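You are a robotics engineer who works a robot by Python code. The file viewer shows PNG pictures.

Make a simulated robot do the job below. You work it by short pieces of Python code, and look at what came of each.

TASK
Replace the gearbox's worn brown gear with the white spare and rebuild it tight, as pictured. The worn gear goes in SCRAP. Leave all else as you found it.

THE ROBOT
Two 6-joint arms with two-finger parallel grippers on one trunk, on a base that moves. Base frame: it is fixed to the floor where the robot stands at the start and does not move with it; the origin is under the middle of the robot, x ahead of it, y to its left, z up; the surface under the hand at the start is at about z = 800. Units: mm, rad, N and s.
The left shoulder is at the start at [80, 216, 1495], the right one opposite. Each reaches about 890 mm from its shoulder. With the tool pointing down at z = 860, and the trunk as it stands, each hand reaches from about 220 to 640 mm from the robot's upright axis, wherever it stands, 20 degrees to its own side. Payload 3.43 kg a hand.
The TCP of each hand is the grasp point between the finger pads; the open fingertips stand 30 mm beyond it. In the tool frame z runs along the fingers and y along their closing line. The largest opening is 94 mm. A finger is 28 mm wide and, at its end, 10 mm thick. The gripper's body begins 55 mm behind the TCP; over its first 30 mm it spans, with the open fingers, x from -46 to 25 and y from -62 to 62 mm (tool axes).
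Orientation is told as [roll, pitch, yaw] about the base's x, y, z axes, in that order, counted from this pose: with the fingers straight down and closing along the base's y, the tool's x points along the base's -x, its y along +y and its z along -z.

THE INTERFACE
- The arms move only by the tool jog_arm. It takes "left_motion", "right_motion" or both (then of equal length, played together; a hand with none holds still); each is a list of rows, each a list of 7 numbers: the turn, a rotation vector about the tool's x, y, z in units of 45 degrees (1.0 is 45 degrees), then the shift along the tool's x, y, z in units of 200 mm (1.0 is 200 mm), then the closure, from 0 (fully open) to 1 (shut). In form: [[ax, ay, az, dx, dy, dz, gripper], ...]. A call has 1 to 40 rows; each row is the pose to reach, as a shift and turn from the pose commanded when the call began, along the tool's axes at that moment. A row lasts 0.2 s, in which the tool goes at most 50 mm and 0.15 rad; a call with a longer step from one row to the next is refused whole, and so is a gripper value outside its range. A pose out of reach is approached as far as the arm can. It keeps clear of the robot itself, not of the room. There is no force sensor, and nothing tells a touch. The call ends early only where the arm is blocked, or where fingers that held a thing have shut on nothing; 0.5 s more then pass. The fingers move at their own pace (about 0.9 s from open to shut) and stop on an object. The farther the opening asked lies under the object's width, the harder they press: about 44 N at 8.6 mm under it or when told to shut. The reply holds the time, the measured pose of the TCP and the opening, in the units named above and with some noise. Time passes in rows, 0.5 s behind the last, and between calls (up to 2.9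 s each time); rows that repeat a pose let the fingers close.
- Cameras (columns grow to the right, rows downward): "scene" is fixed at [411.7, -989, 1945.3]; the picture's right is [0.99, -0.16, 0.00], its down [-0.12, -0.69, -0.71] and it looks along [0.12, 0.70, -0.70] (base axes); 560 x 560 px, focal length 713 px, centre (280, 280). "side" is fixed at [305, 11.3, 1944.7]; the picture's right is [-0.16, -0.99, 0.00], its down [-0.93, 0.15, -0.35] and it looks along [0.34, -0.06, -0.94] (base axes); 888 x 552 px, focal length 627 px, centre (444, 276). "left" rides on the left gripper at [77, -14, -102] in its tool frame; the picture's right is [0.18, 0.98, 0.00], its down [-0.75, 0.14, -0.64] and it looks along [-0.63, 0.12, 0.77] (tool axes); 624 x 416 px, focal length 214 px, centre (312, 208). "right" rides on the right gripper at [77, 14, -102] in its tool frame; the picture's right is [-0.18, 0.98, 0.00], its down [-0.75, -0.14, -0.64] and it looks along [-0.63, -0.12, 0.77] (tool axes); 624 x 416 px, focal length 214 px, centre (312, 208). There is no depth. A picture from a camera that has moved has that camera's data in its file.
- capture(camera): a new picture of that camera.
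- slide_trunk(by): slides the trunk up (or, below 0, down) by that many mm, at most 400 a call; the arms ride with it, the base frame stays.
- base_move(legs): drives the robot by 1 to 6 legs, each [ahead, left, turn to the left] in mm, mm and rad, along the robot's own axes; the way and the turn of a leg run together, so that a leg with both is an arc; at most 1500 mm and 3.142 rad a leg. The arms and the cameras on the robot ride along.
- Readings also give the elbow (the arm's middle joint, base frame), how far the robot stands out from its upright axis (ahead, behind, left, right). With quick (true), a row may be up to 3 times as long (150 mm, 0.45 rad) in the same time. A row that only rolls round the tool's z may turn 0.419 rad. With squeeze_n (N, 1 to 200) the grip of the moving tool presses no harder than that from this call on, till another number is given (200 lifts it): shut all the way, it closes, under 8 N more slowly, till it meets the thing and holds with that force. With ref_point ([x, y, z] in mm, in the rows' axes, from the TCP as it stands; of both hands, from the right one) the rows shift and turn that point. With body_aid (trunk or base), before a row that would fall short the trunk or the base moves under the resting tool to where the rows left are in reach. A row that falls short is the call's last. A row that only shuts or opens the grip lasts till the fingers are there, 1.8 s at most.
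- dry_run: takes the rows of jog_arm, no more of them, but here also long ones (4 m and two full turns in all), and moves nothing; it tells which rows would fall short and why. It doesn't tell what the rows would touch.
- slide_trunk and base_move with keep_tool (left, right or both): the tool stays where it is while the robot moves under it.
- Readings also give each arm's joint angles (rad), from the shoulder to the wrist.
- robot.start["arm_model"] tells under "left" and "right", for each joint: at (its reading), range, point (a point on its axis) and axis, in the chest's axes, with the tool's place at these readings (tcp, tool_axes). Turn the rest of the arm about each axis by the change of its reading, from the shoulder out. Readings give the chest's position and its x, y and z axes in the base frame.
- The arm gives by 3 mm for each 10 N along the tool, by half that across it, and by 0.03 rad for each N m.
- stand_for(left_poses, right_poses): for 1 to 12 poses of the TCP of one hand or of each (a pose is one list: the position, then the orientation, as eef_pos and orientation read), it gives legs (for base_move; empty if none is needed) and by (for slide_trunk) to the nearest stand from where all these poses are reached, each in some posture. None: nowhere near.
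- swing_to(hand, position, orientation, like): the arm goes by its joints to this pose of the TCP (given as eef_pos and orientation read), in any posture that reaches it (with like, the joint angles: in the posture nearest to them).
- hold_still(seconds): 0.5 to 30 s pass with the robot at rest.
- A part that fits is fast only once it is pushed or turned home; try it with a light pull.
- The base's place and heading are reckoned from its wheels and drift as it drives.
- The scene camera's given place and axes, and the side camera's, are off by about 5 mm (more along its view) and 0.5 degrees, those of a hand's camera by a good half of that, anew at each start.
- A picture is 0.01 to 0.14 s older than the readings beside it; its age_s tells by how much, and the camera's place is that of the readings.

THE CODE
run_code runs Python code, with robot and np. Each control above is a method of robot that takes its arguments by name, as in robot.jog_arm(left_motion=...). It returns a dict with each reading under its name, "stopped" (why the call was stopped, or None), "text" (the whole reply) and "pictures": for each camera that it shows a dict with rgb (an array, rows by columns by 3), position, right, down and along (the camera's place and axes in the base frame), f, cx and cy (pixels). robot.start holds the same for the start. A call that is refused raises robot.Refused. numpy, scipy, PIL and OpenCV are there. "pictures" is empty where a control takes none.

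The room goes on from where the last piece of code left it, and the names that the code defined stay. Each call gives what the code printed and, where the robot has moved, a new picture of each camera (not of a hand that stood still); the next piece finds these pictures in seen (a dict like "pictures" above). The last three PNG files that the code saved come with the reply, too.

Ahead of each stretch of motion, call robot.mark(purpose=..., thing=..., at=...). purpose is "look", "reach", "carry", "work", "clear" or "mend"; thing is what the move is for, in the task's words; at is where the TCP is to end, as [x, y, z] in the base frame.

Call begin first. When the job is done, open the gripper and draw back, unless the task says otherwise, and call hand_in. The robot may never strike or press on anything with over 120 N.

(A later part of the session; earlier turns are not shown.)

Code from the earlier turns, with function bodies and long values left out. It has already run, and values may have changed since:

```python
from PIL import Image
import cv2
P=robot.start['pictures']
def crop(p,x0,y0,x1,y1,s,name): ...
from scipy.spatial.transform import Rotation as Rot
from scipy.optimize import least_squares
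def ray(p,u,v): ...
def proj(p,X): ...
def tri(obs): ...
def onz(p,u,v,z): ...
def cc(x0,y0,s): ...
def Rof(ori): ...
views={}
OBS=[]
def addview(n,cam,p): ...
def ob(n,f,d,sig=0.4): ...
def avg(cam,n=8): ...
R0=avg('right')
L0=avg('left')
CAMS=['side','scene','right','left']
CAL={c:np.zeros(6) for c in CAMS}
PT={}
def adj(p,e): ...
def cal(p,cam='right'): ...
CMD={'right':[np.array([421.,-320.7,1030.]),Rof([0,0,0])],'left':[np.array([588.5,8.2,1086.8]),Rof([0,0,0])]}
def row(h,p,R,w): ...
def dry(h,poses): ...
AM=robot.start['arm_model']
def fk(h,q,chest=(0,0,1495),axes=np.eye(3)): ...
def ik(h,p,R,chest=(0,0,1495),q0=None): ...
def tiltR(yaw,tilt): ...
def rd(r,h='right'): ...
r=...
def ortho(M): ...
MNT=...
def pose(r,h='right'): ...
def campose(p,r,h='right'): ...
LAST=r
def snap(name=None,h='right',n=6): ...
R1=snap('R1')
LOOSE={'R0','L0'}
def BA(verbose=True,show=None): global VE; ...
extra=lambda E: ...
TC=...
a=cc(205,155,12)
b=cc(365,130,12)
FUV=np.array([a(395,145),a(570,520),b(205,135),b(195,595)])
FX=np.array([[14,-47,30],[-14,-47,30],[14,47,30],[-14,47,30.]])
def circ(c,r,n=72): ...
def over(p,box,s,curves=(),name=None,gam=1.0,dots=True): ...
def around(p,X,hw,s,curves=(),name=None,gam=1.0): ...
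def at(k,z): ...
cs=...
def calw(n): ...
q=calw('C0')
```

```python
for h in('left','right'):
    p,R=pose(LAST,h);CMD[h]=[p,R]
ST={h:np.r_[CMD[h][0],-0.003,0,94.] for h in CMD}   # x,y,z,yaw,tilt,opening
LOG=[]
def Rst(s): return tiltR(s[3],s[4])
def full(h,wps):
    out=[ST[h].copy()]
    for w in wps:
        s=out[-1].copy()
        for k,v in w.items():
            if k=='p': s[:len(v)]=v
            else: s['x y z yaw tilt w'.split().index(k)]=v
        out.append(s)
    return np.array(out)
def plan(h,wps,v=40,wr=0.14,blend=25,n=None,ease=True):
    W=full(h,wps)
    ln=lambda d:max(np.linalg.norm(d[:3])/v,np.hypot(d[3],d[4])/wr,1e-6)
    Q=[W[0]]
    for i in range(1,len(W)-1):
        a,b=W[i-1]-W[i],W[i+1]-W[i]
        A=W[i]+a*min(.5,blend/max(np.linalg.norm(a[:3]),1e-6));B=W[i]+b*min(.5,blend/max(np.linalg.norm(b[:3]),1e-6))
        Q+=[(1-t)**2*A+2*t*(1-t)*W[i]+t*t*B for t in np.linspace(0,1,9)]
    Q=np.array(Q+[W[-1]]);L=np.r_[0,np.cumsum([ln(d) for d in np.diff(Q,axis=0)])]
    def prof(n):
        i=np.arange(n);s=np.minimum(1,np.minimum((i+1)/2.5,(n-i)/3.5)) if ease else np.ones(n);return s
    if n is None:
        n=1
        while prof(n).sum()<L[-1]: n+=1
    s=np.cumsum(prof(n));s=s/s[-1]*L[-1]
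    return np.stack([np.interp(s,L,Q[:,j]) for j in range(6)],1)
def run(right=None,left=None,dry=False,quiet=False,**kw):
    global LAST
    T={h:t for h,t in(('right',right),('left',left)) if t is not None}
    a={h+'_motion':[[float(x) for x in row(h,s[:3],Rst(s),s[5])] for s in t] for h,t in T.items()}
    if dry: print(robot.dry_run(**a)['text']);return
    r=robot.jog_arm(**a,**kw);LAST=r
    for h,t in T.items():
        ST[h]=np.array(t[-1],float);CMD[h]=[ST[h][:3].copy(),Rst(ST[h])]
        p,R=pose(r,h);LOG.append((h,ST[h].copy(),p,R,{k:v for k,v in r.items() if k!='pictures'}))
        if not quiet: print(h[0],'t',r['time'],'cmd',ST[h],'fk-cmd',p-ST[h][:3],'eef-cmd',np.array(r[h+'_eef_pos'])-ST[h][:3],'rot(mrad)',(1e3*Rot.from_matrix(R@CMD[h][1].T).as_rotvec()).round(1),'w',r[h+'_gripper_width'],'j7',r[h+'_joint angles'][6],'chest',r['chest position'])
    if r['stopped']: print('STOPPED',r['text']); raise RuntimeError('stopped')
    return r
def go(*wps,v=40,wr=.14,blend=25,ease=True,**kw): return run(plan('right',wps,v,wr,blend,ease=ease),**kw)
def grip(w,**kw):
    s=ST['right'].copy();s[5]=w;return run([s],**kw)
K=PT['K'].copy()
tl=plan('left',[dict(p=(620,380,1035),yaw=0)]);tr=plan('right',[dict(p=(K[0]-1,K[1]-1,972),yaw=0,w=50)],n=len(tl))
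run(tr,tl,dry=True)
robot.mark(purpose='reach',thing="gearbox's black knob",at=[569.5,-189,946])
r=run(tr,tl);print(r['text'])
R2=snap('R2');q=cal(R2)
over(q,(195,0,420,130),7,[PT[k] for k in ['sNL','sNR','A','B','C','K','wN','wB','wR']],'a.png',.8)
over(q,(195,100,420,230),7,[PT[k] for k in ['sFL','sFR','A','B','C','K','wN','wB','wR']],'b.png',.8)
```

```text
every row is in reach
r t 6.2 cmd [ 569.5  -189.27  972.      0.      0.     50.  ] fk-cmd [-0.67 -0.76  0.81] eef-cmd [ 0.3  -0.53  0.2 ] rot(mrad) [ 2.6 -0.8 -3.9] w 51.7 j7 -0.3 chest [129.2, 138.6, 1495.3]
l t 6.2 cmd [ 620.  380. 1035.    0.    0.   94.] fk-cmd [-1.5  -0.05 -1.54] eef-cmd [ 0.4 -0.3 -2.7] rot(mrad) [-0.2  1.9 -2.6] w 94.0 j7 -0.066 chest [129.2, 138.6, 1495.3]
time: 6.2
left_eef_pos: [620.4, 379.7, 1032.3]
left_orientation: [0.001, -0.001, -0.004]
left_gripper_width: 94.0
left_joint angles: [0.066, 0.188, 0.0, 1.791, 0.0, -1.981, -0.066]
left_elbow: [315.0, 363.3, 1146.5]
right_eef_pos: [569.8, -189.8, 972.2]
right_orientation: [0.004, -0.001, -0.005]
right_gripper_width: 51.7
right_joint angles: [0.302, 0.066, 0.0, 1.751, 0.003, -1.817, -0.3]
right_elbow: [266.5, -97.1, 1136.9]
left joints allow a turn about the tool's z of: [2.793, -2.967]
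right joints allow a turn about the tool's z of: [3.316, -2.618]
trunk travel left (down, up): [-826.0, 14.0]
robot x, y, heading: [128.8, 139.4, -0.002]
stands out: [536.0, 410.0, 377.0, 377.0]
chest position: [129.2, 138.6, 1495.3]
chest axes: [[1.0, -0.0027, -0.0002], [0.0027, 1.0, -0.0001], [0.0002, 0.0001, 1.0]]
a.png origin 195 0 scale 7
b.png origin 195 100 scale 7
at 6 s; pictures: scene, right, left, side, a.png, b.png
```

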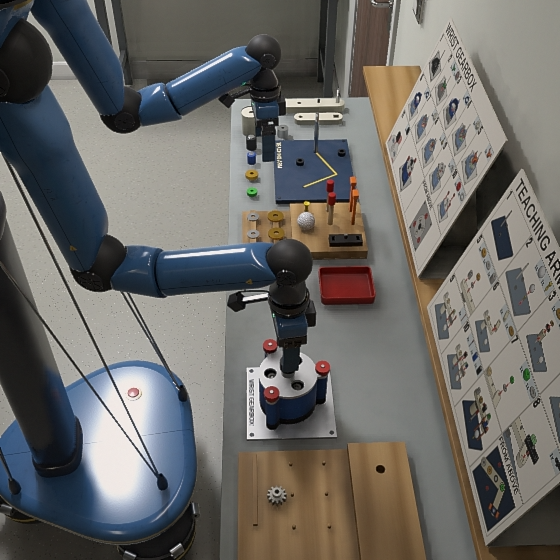

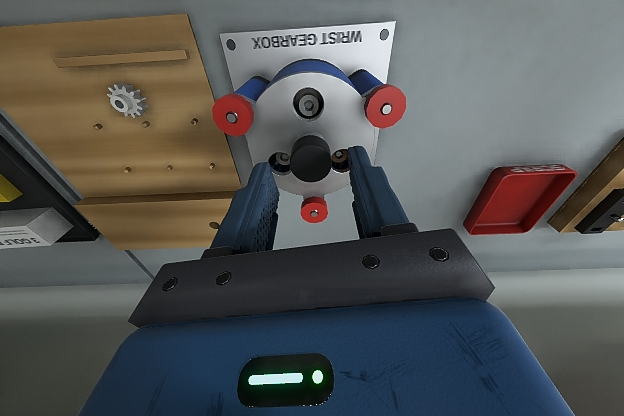

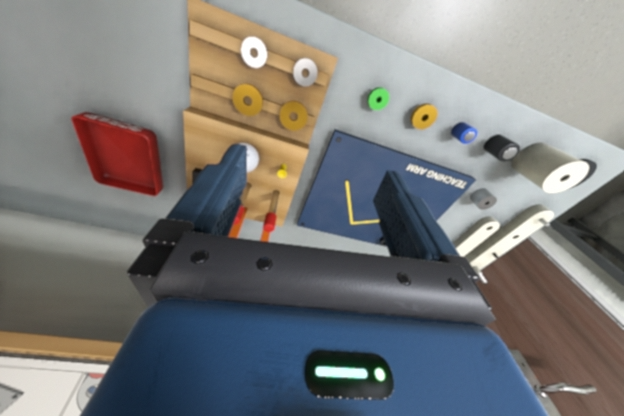

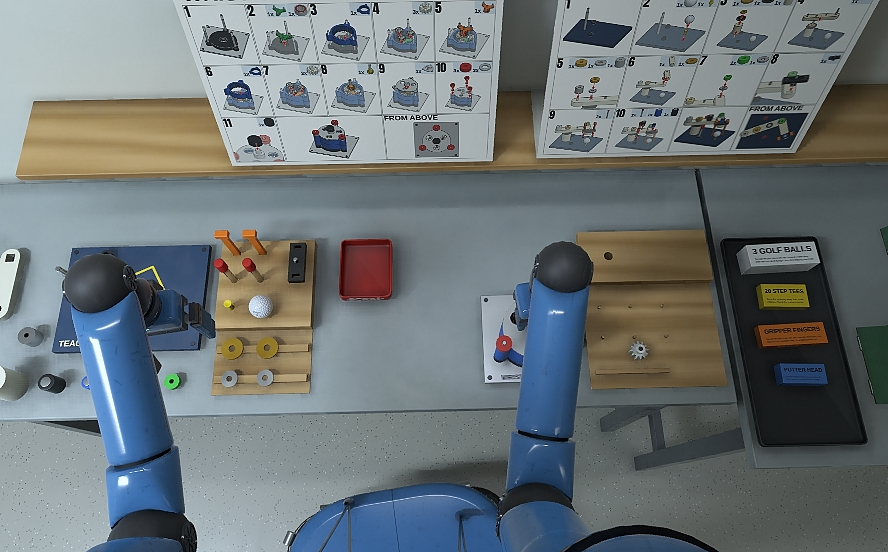

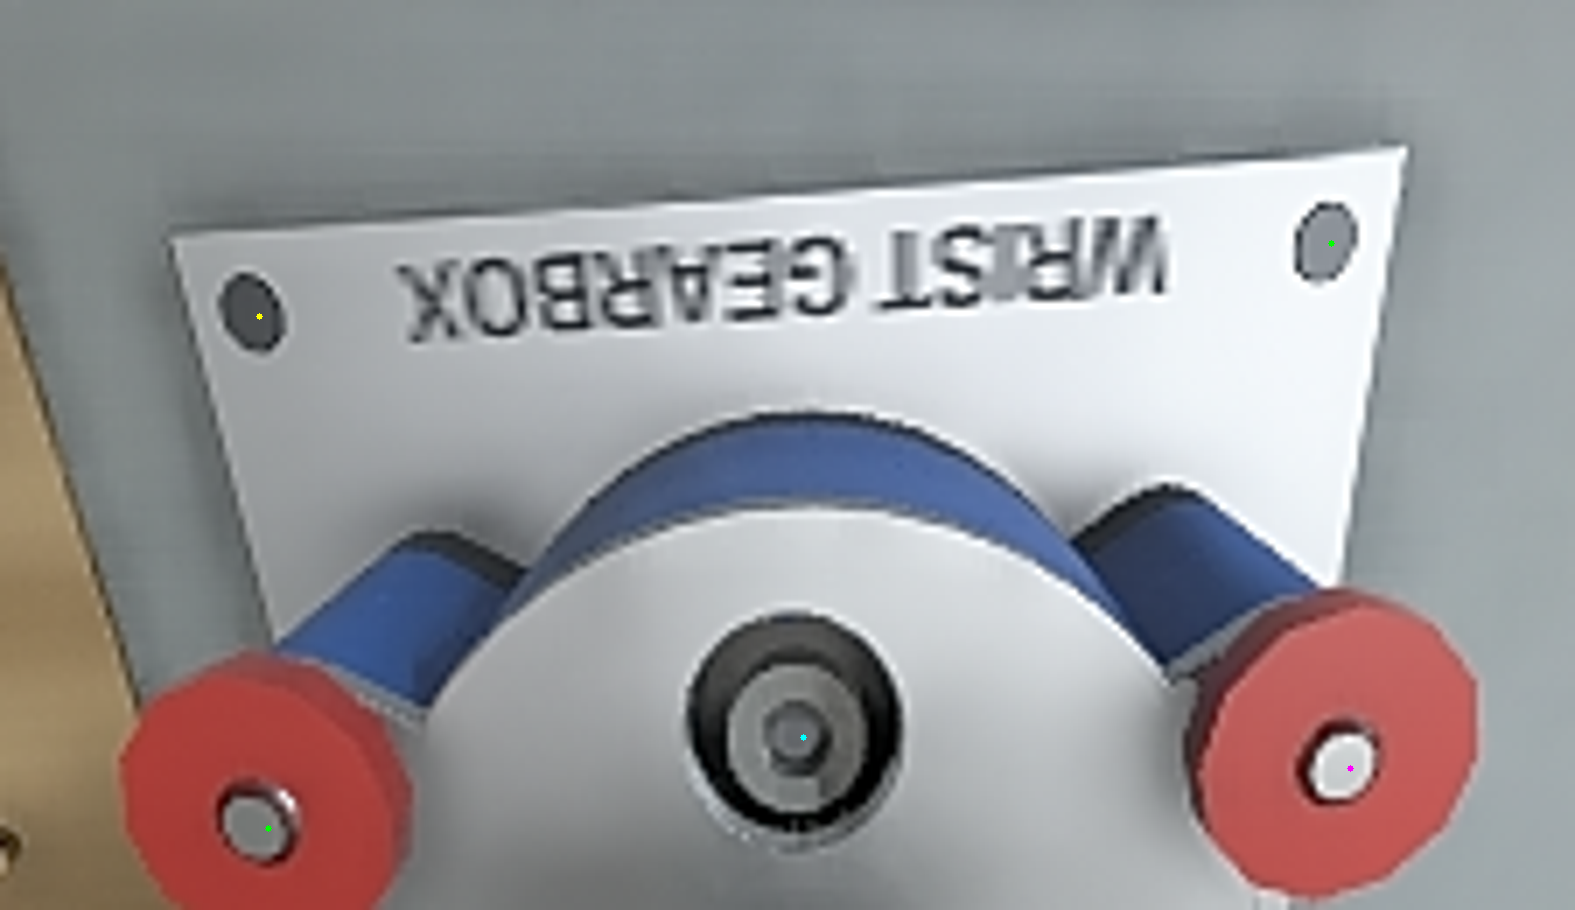

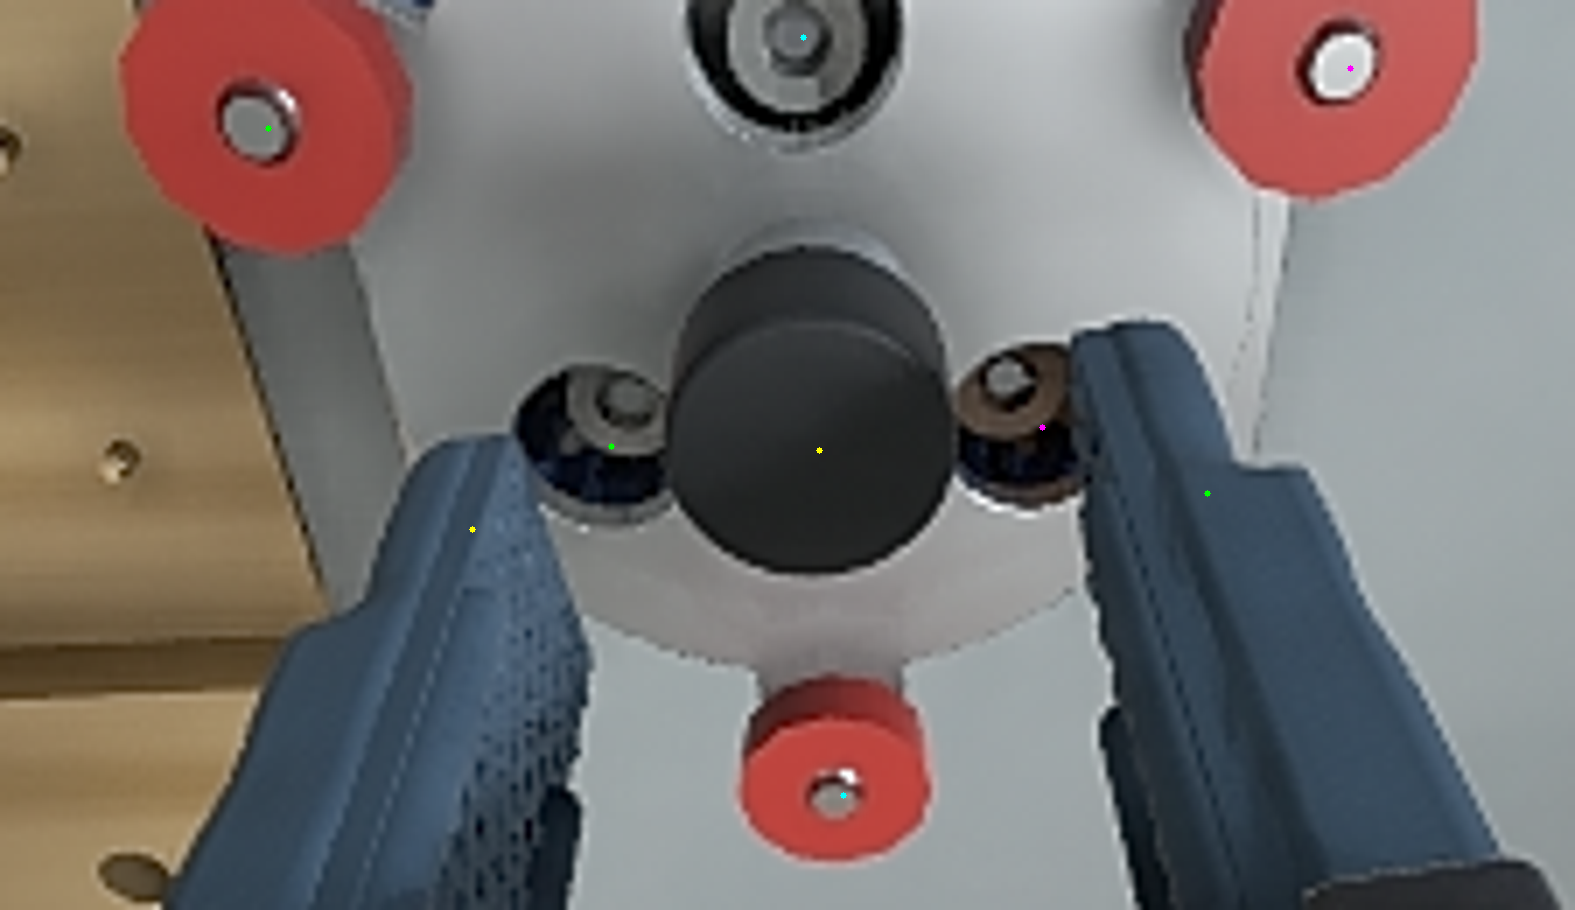

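```python
ob('R2',cc(195,0,7),dict(sNR=(252,313),sNL=(1326,242),C=(255,824),B=(1343,766),wN=(796,733)),0.3)
ob('R2',cc(195,100,7),dict(A=(833,797),K=(811,447),p4=(116,468)),0.35)
f=cc(195,100,7)
FOBS=[(94,sx,sy,uv) for (sx,sy),uv in zip([(1,-1),(-1,-1),(1,1),(-1,1)],FUV)]+[(51.7,1,-1,np.array(f(518,434))),(51.7,-1,-1,np.array(f(592,660))),(51.7,1,1,np.array(f(1071,334)))]
def extra(E):
    q=adj(TC,E['right']);J=[];r=[]
    for w,sx,sy,uv in FOBS:
        X=np.array([14*sx,w/2*sy,30.]);u=proj(q,X);r+=list((u-uv)/.4)
        J+=list(np.stack([proj(q,X+d)-u for d in([sx,0,0],[0,sy,0],[0,0,1])],1)/.4)
    J=np.vstack([J,np.diag([1/1.,1/1.5,1/.7])]);r=np.r_[r,0,0,0];d=-np.linalg.lstsq(J,r,rcond=None)[0];extra.d=d
    return r+J@d
BA(show=['A','B','C','K','wN','SP','sNL','tNL']);print(extra(CAL)*.4,extra.d)
```

```text
odo [ 1.72  2.65 -0.72]
side [ 0.1   0.83 -0.97] [-0.04 -0.11  0.14] +- [3.33 3.45 4.42] [0.19 0.18 0.17]
scene [0.62 0.06 1.19] [-0.27  0.52  0.08] +- [4.08 4.29 5.39] [0.19 0.18 0.19]
right [ 0.99 -0.93  4.32] [-0.14 -0.01  0.07] +- [0.43 0.63 1.4 ] [0.16 0.15 0.12]
left [-2.71 -2.09  0.16] [ 0.22  0.13 -0.14] +- [1.6  1.61 1.93] [0.21 0.2  0.19]
A [ 633.88 -198.99  911.27] [1.19 0.49 1.8 ]
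B [ 547.37 -131.13  910.92] [0.88 0.44 1.81]
C [ 531.99 -240.53  911.4 ] [0.84 0.57 1.81]
K [ 570.87 -190.16  926.67] [0.96 0.39 1.77]
SP [ 516.68 -386.83  825.34] [1.12 1.18 2.3 ]
sNL [ 512.35 -106.64  805.32] [0.93 0.65 2.29]
tNL [ 462.97 -286.2   803.22] [0.98 0.86 2.46]
wN [ 538.35 -185.57  893.56] [0.87 0.41 1.95]
S0 rms 0.14  {}
C0 rms 0.13  {}
R0 rms 0.21 [ 0.01  0.07 -0.09 -0.09  0.1  -0.04] {}
L0 rms 0.28 [-0.03 -0.02  0.    0.1   0.06 -0.06] {}
R1 rms 0.14 [-0.29 -0.08 -0.09 -0.03 -0.58  0.15] {}
R2 rms 0.11 [ 0.32  0.03  0.17  0.03  0.46 -0.02] {}
[ 0.17 -0.2   0.25  0.35  0.05  0.57 -0.02 -0.68 -0.73 -0.37  0.29  0.22 -0.1   0.07 -0.12  0.1  -0.12] [-0.3   0.36 -0.22]
at 6 s; pictures: none, as the robot has not moved
```

```python
KG=np.array([571.3,-189.6,942.])
go(dict(p=KG),v=20)
R3=snap('R3')
grip(0)
R4=snap('R4')
robot.mark(purpose='work',thing="gearbox's black knob",at=[571.3,-189.6,975])
go(dict(z=950),v=4)
R5=snap('R5')
ims=[over(cal(p),(240,110,390,250),5,[],None,.7) for p in (R3,R4,R5)]
Image.fromarray(np.hstack(ims)).save('a.png')
```

```text
r t 7.4 cmd [ 571.3 -189.6  942.     0.     0.    50. ] fk-cmd [-0.63 -1.05  0.79] eef-cmd [ 1.7 -0.8  1.6] rot(mrad) [ 3.1  0.1 -4.2] w 51.7 j7 -0.3 chest [129.2, 138.5, 1495.3]
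r t 8.4 cmd [ 571.3 -189.6  942.     0.     0.     0. ] fk-cmd [-0.2  -0.42  0.45] eef-cmd [ 2.2 -0.9  1.5] rot(mrad) [ 3.5  1.2 -2.2] w 30.8 j7 -0.3 chest [129.3, 138.4, 1495.3]
r t 9.7 cmd [ 571.3 -189.6  950.     0.     0.     0. ] fk-cmd [0.24 0.2  0.34] eef-cmd [0.9 1.  0.3] rot(mrad) [ 2.9 -0.5 -2.1] w 30.8 j7 -0.298 chest [129.6, 138.3, 1495.3]
at 10 s; pictures: scene, right, side
```

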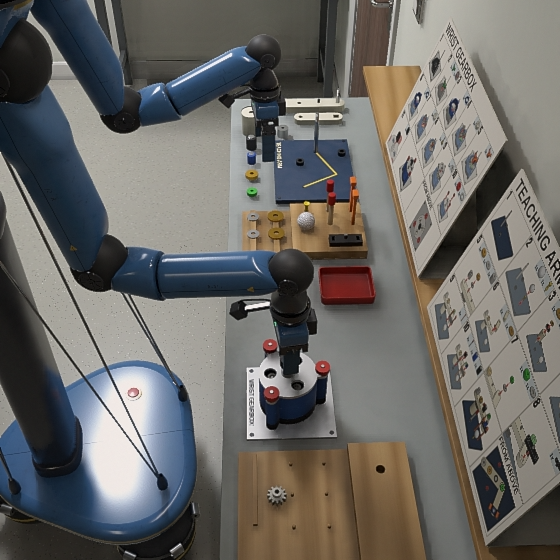

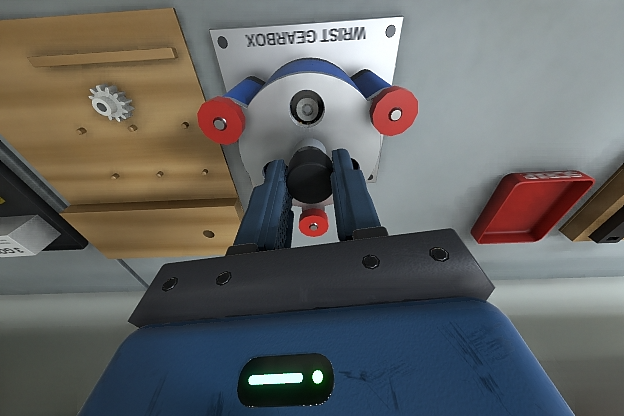

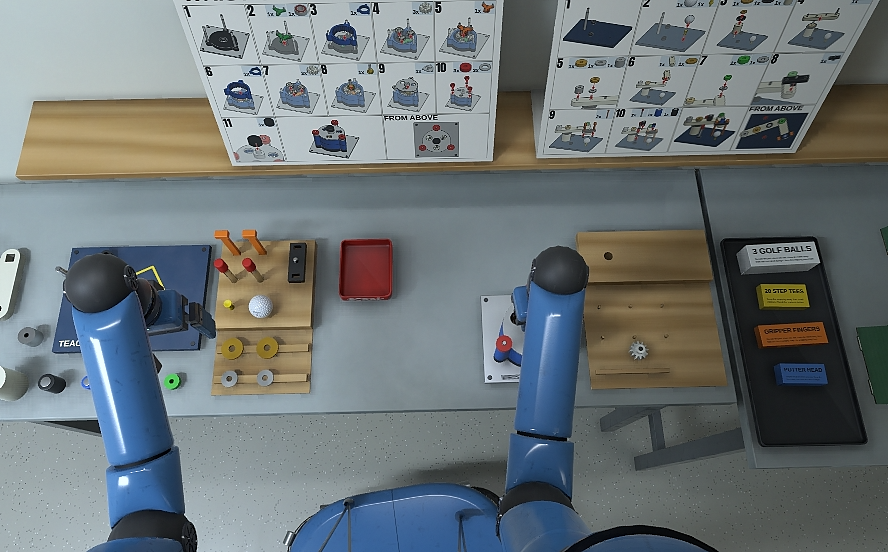

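View /workdir/runs/start0/a.png

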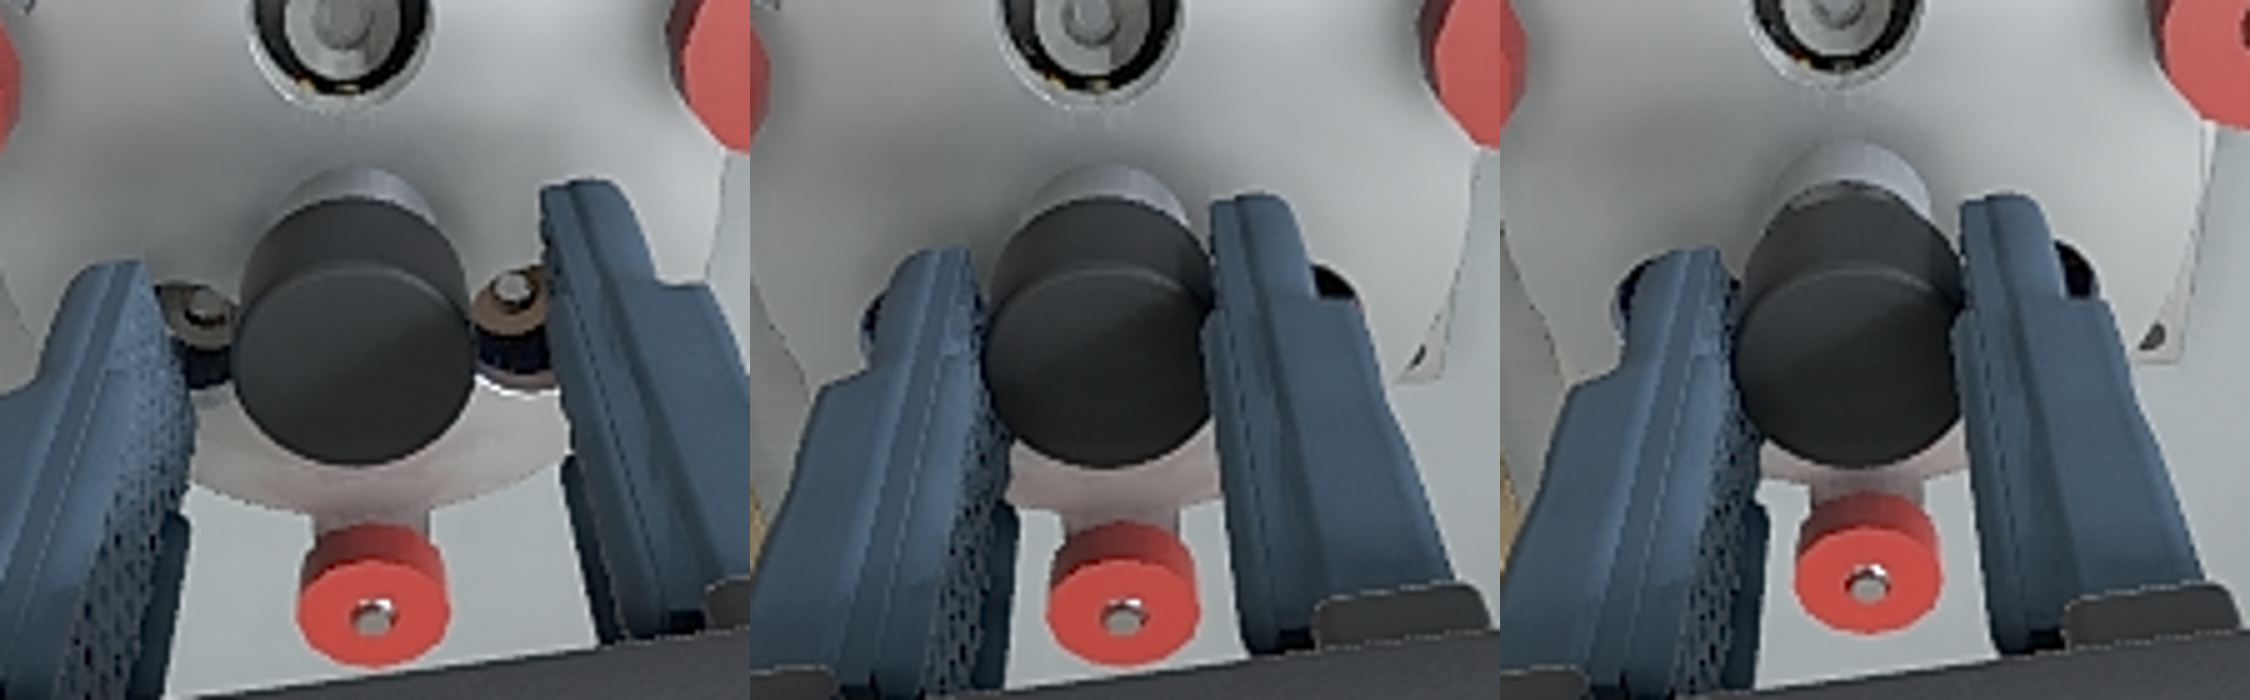

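```python
r=go(dict(z=959),v=4)
R6=snap('R6')
if LOG[-1][2][2]>958: go(dict(z=975),v=12)
R7=snap('R7')
ims=[over(cal(p),(265,75,355,215),8,[],None,.7) for p in (R6,R7)]
Image.fromarray(np.hstack(ims)).save('b.png')
```

```text
r t 10.9 cmd [ 571.3 -189.6  959.     0.     0.     0. ] fk-cmd [-1.3  -0.84  0.75] eef-cmd [ 1.2 -0.4  0.2] rot(mrad) [ 3.1  0.1 -4.1] w 30.8 j7 -0.3 chest [129.2, 138.5, 1495.3]
r t 12.0 cmd [ 571.3 -189.6  975.     0.     0.     0. ] fk-cmd [-0.76 -0.99  0.05] eef-cmd [ 0.5  0.2 -1. ] rot(mrad) [ 3.   0.1 -3.9] w 30.8 j7 -0.3 chest [129.3, 138.5, 1495.3]
at 12 s; pictures: scene, right, side, b.png
```

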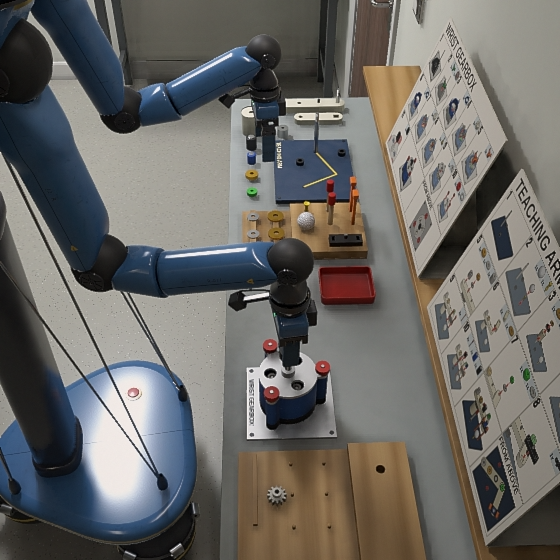

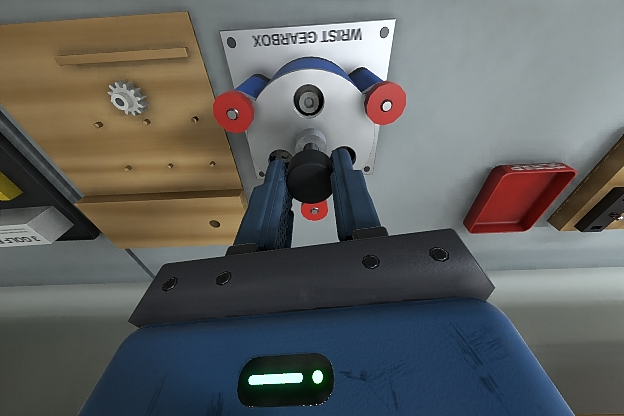

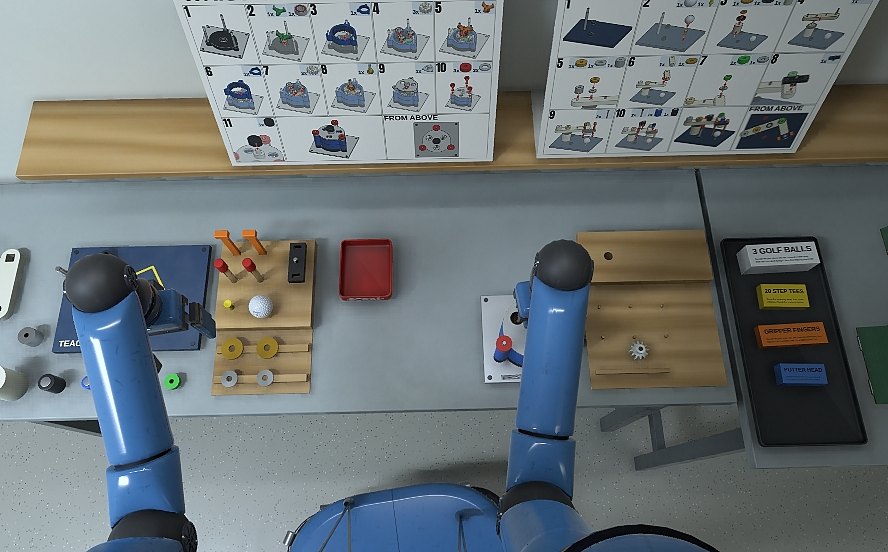

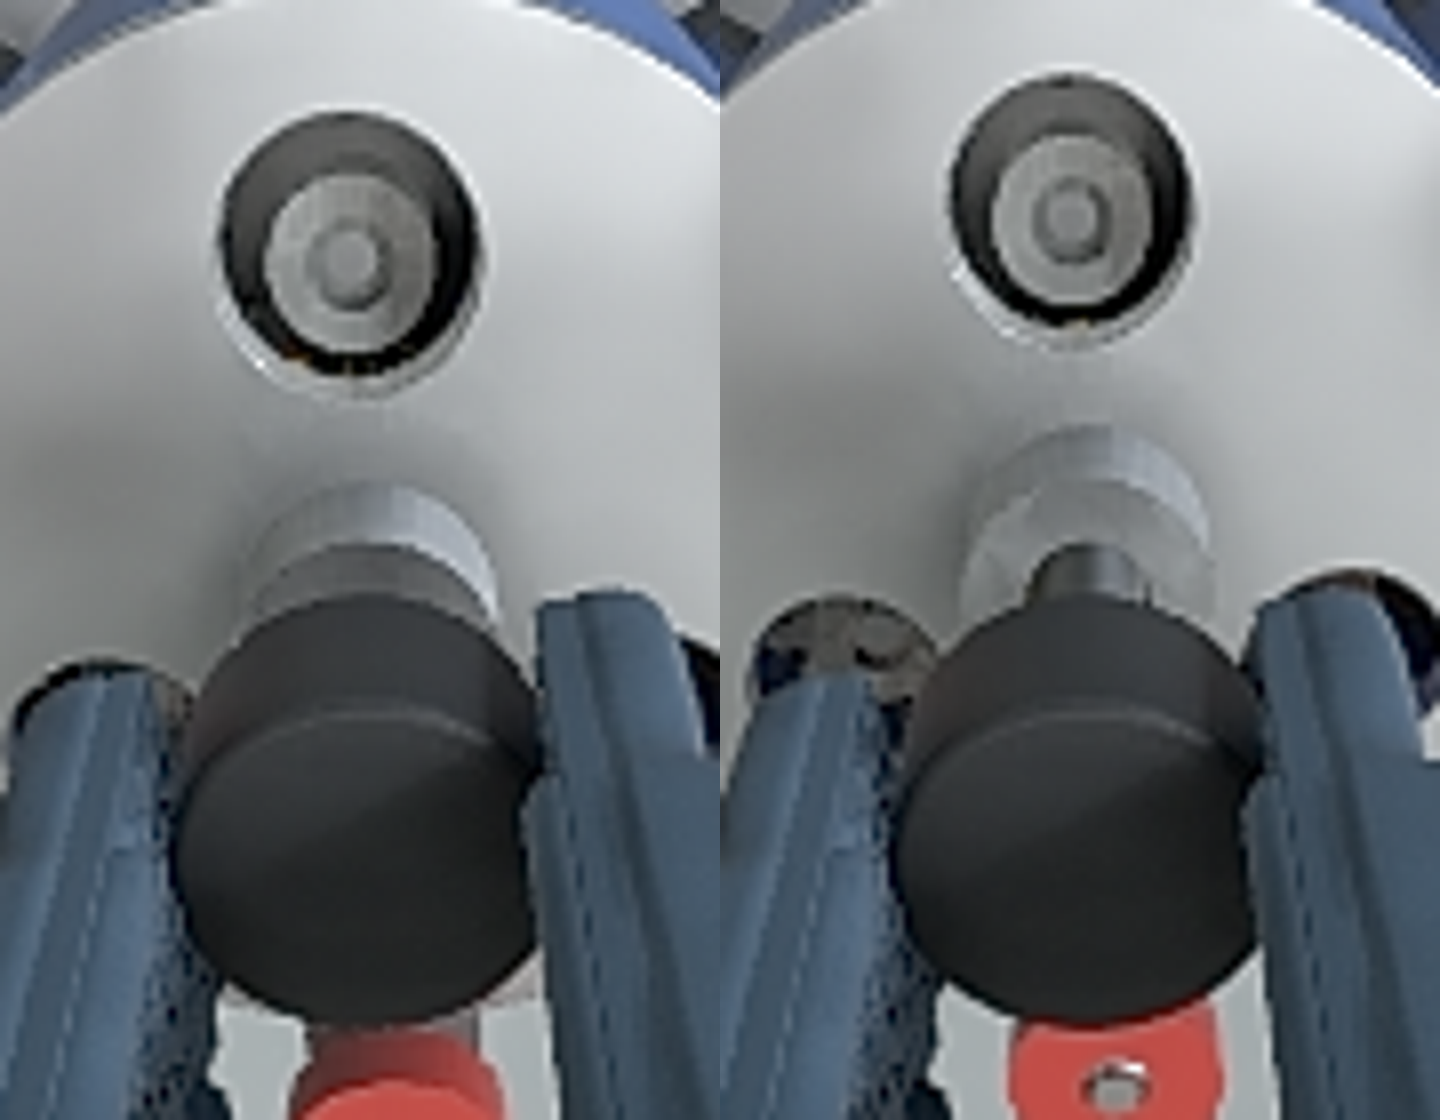

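```python
C1=avg('scene');crop(C1,255,325,335,405,14,'a.png')
```

```text
at 12 s; pictures: a.png
```

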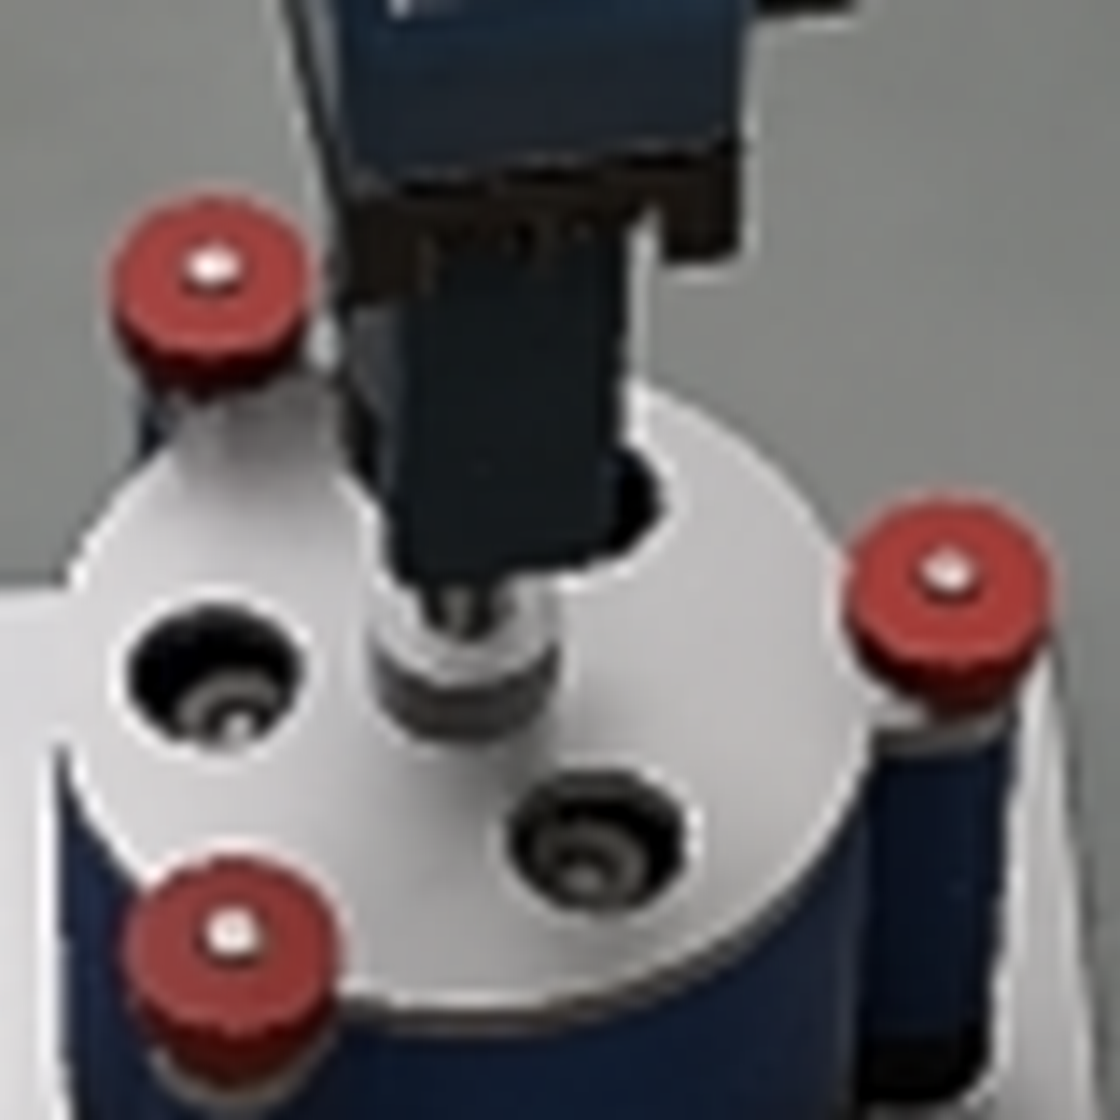

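```python
from scipy.ndimage import map_coordinates, gaussian_filter
def gray(p): return p['rgbf'].mean(2) if 'rgbf' in p else p['rgb'].astype(float).mean(2)
def samp(img,uv,order=3):
    return map_coordinates(img,[uv[...,1]-.5,uv[...,0]-.5],order=order,mode='nearest')
def patch(q,X,hw,st=.25,col=False):
    g=np.arange(-hw,hw+1e-6,st);gx,gy=np.meshgrid(-g,-g,indexing='ij')   # up=+x, left=+y
    uv=proj(q,np.stack([X[0]+gx,X[1]+gy,X[2]+0*gx],-1))
    if col: return np.stack([samp(q.get('rgbf',q['rgb'])[...,i].astype(float),uv) for i in range(3)],-1)
    return samp(gray(q),uv).astype(np.float32)
def match(ref,q,X,hw=6,sr=4):
    a=patch(ref,X,hw);b=patch(q,X,hw+sr);m=cv2.matchTemplate(b,a,cv2.TM_CCOEFF_NORMED);i,j=np.unravel_index(m.argmax(),m.shape)
    if not(0<i<m.shape[0]-1 and 0<j<m.shape[1]-1): return None,0
    sub=lambda a,b,c:(a-c)/(2*(a-2*b+c))
    d=-(np.array([i+sub(*m[i-1:i+2,j]),j+sub(*m[i,j-1:j+2])])*.25-sr)
    return proj(q,X+np.r_[d,0]),m.max()
def toolcam(p):
    q=cal(TC);q['rgb']=p['rgb'];q['rgbf']=p.get('rgbf',p['rgb'].astype(float));return q
q=calw('R2')
over(q,(40,0,250,260),5,[],'a.png',.9)
T=toolcam(R7)
over(T,(275,135,345,215),14,[circ((0,0,16),15.5),circ((0,0,33),15.5)],'b.png',.6)
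```

```text
a.png origin 40 0 scale 5
b.png origin 275 135 scale 14
at 12 s; pictures: a.png, b.png
```

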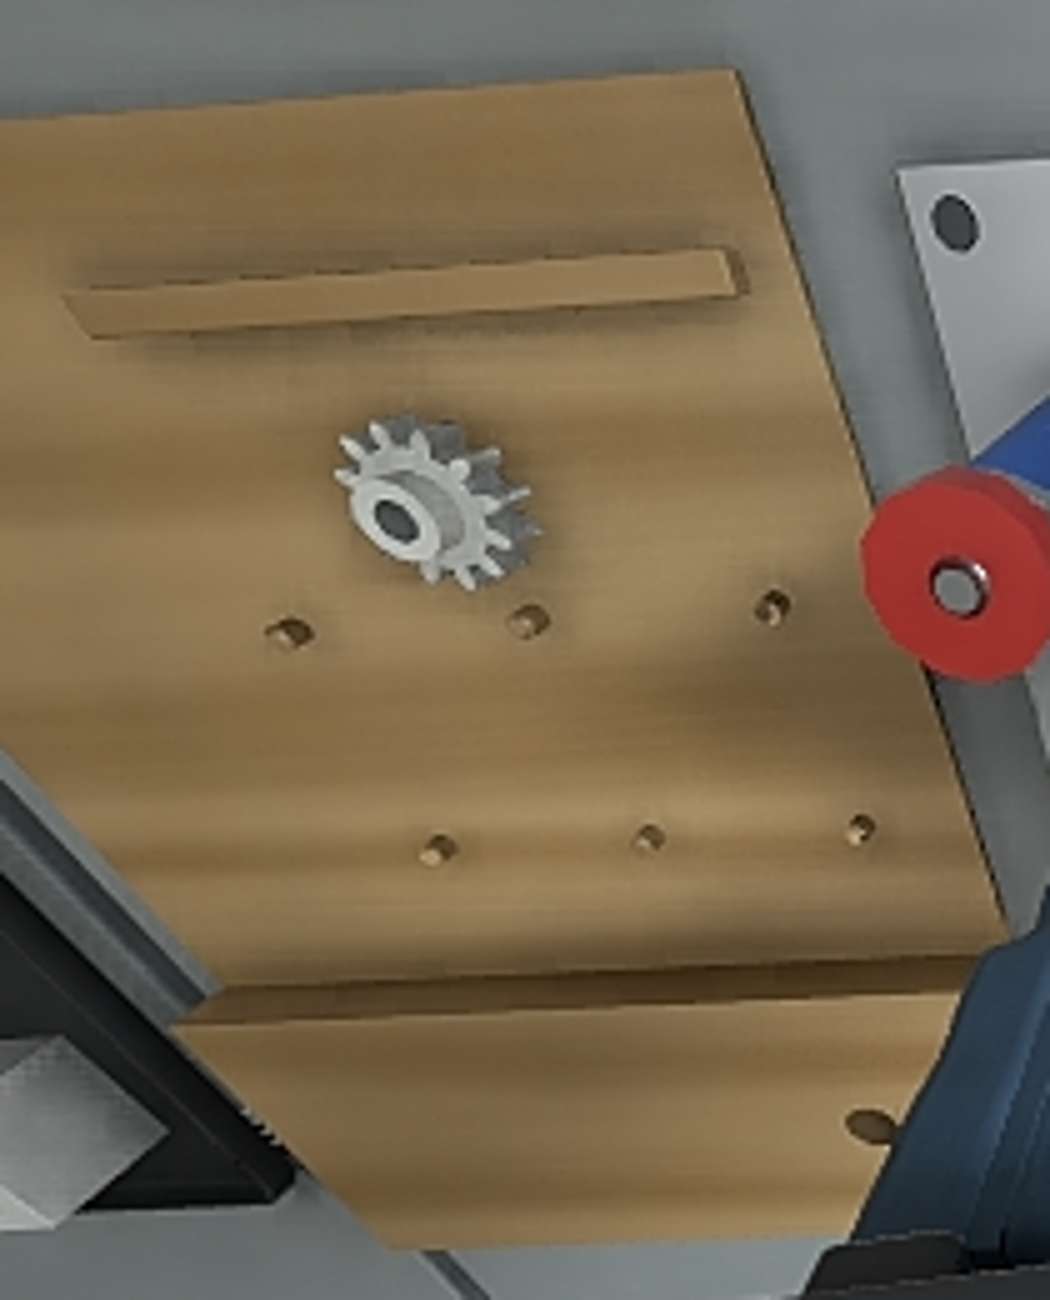

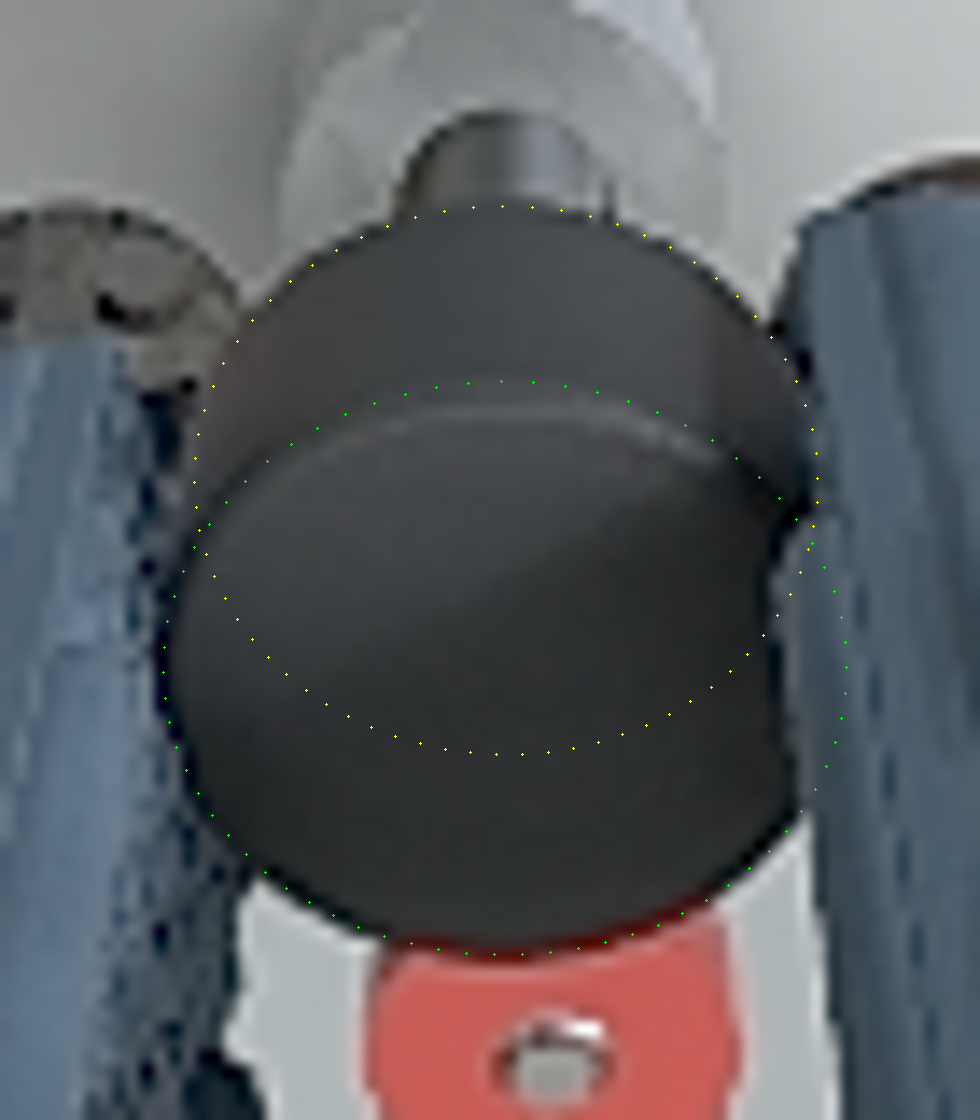

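```python
f=cc(40,0,5)
for uv in [(65,296),(92,338),(735,297),(722,250)]: print(onz(q,*f(*uv),807))
KP=np.array([506.,-465,836.5])
robot.mark(purpose='carry',thing="gearbox's black knob",at=KP.tolist())
go(dict(p=(545,-300,972)),dict(p=(KP[0],KP[1],890)),dict(z=841),blend=45)
R8=snap('R8')
over(cal(R8),(250,40,530,240),5,[PT[k] for k in ['SP','p2','p3','p5','p6']]+[circ((*R8['tcp'][:2],803.2),15.5)],'a.png',.9)
```

```text
[ 469.   -436.48  807.  ]
[ 476.04 -437.82  807.  ]
[ 494.65 -303.49  807.  ]
[ 487.15 -301.74  807.  ]
r t 15.4 cmd [ 506. -465.  841.    0.    0.    0.] fk-cmd [-1.59  2.02  0.67] eef-cmd [-0.8  1.8  0.2] rot(mrad) [-0.7 -0.6 -2.7] w 30.8 j7 -0.913 chest [129.2, 138.3, 1495.3]
a.png origin 250 40 scale 5
at 15 s; pictures: scene, right, side, a.png
```

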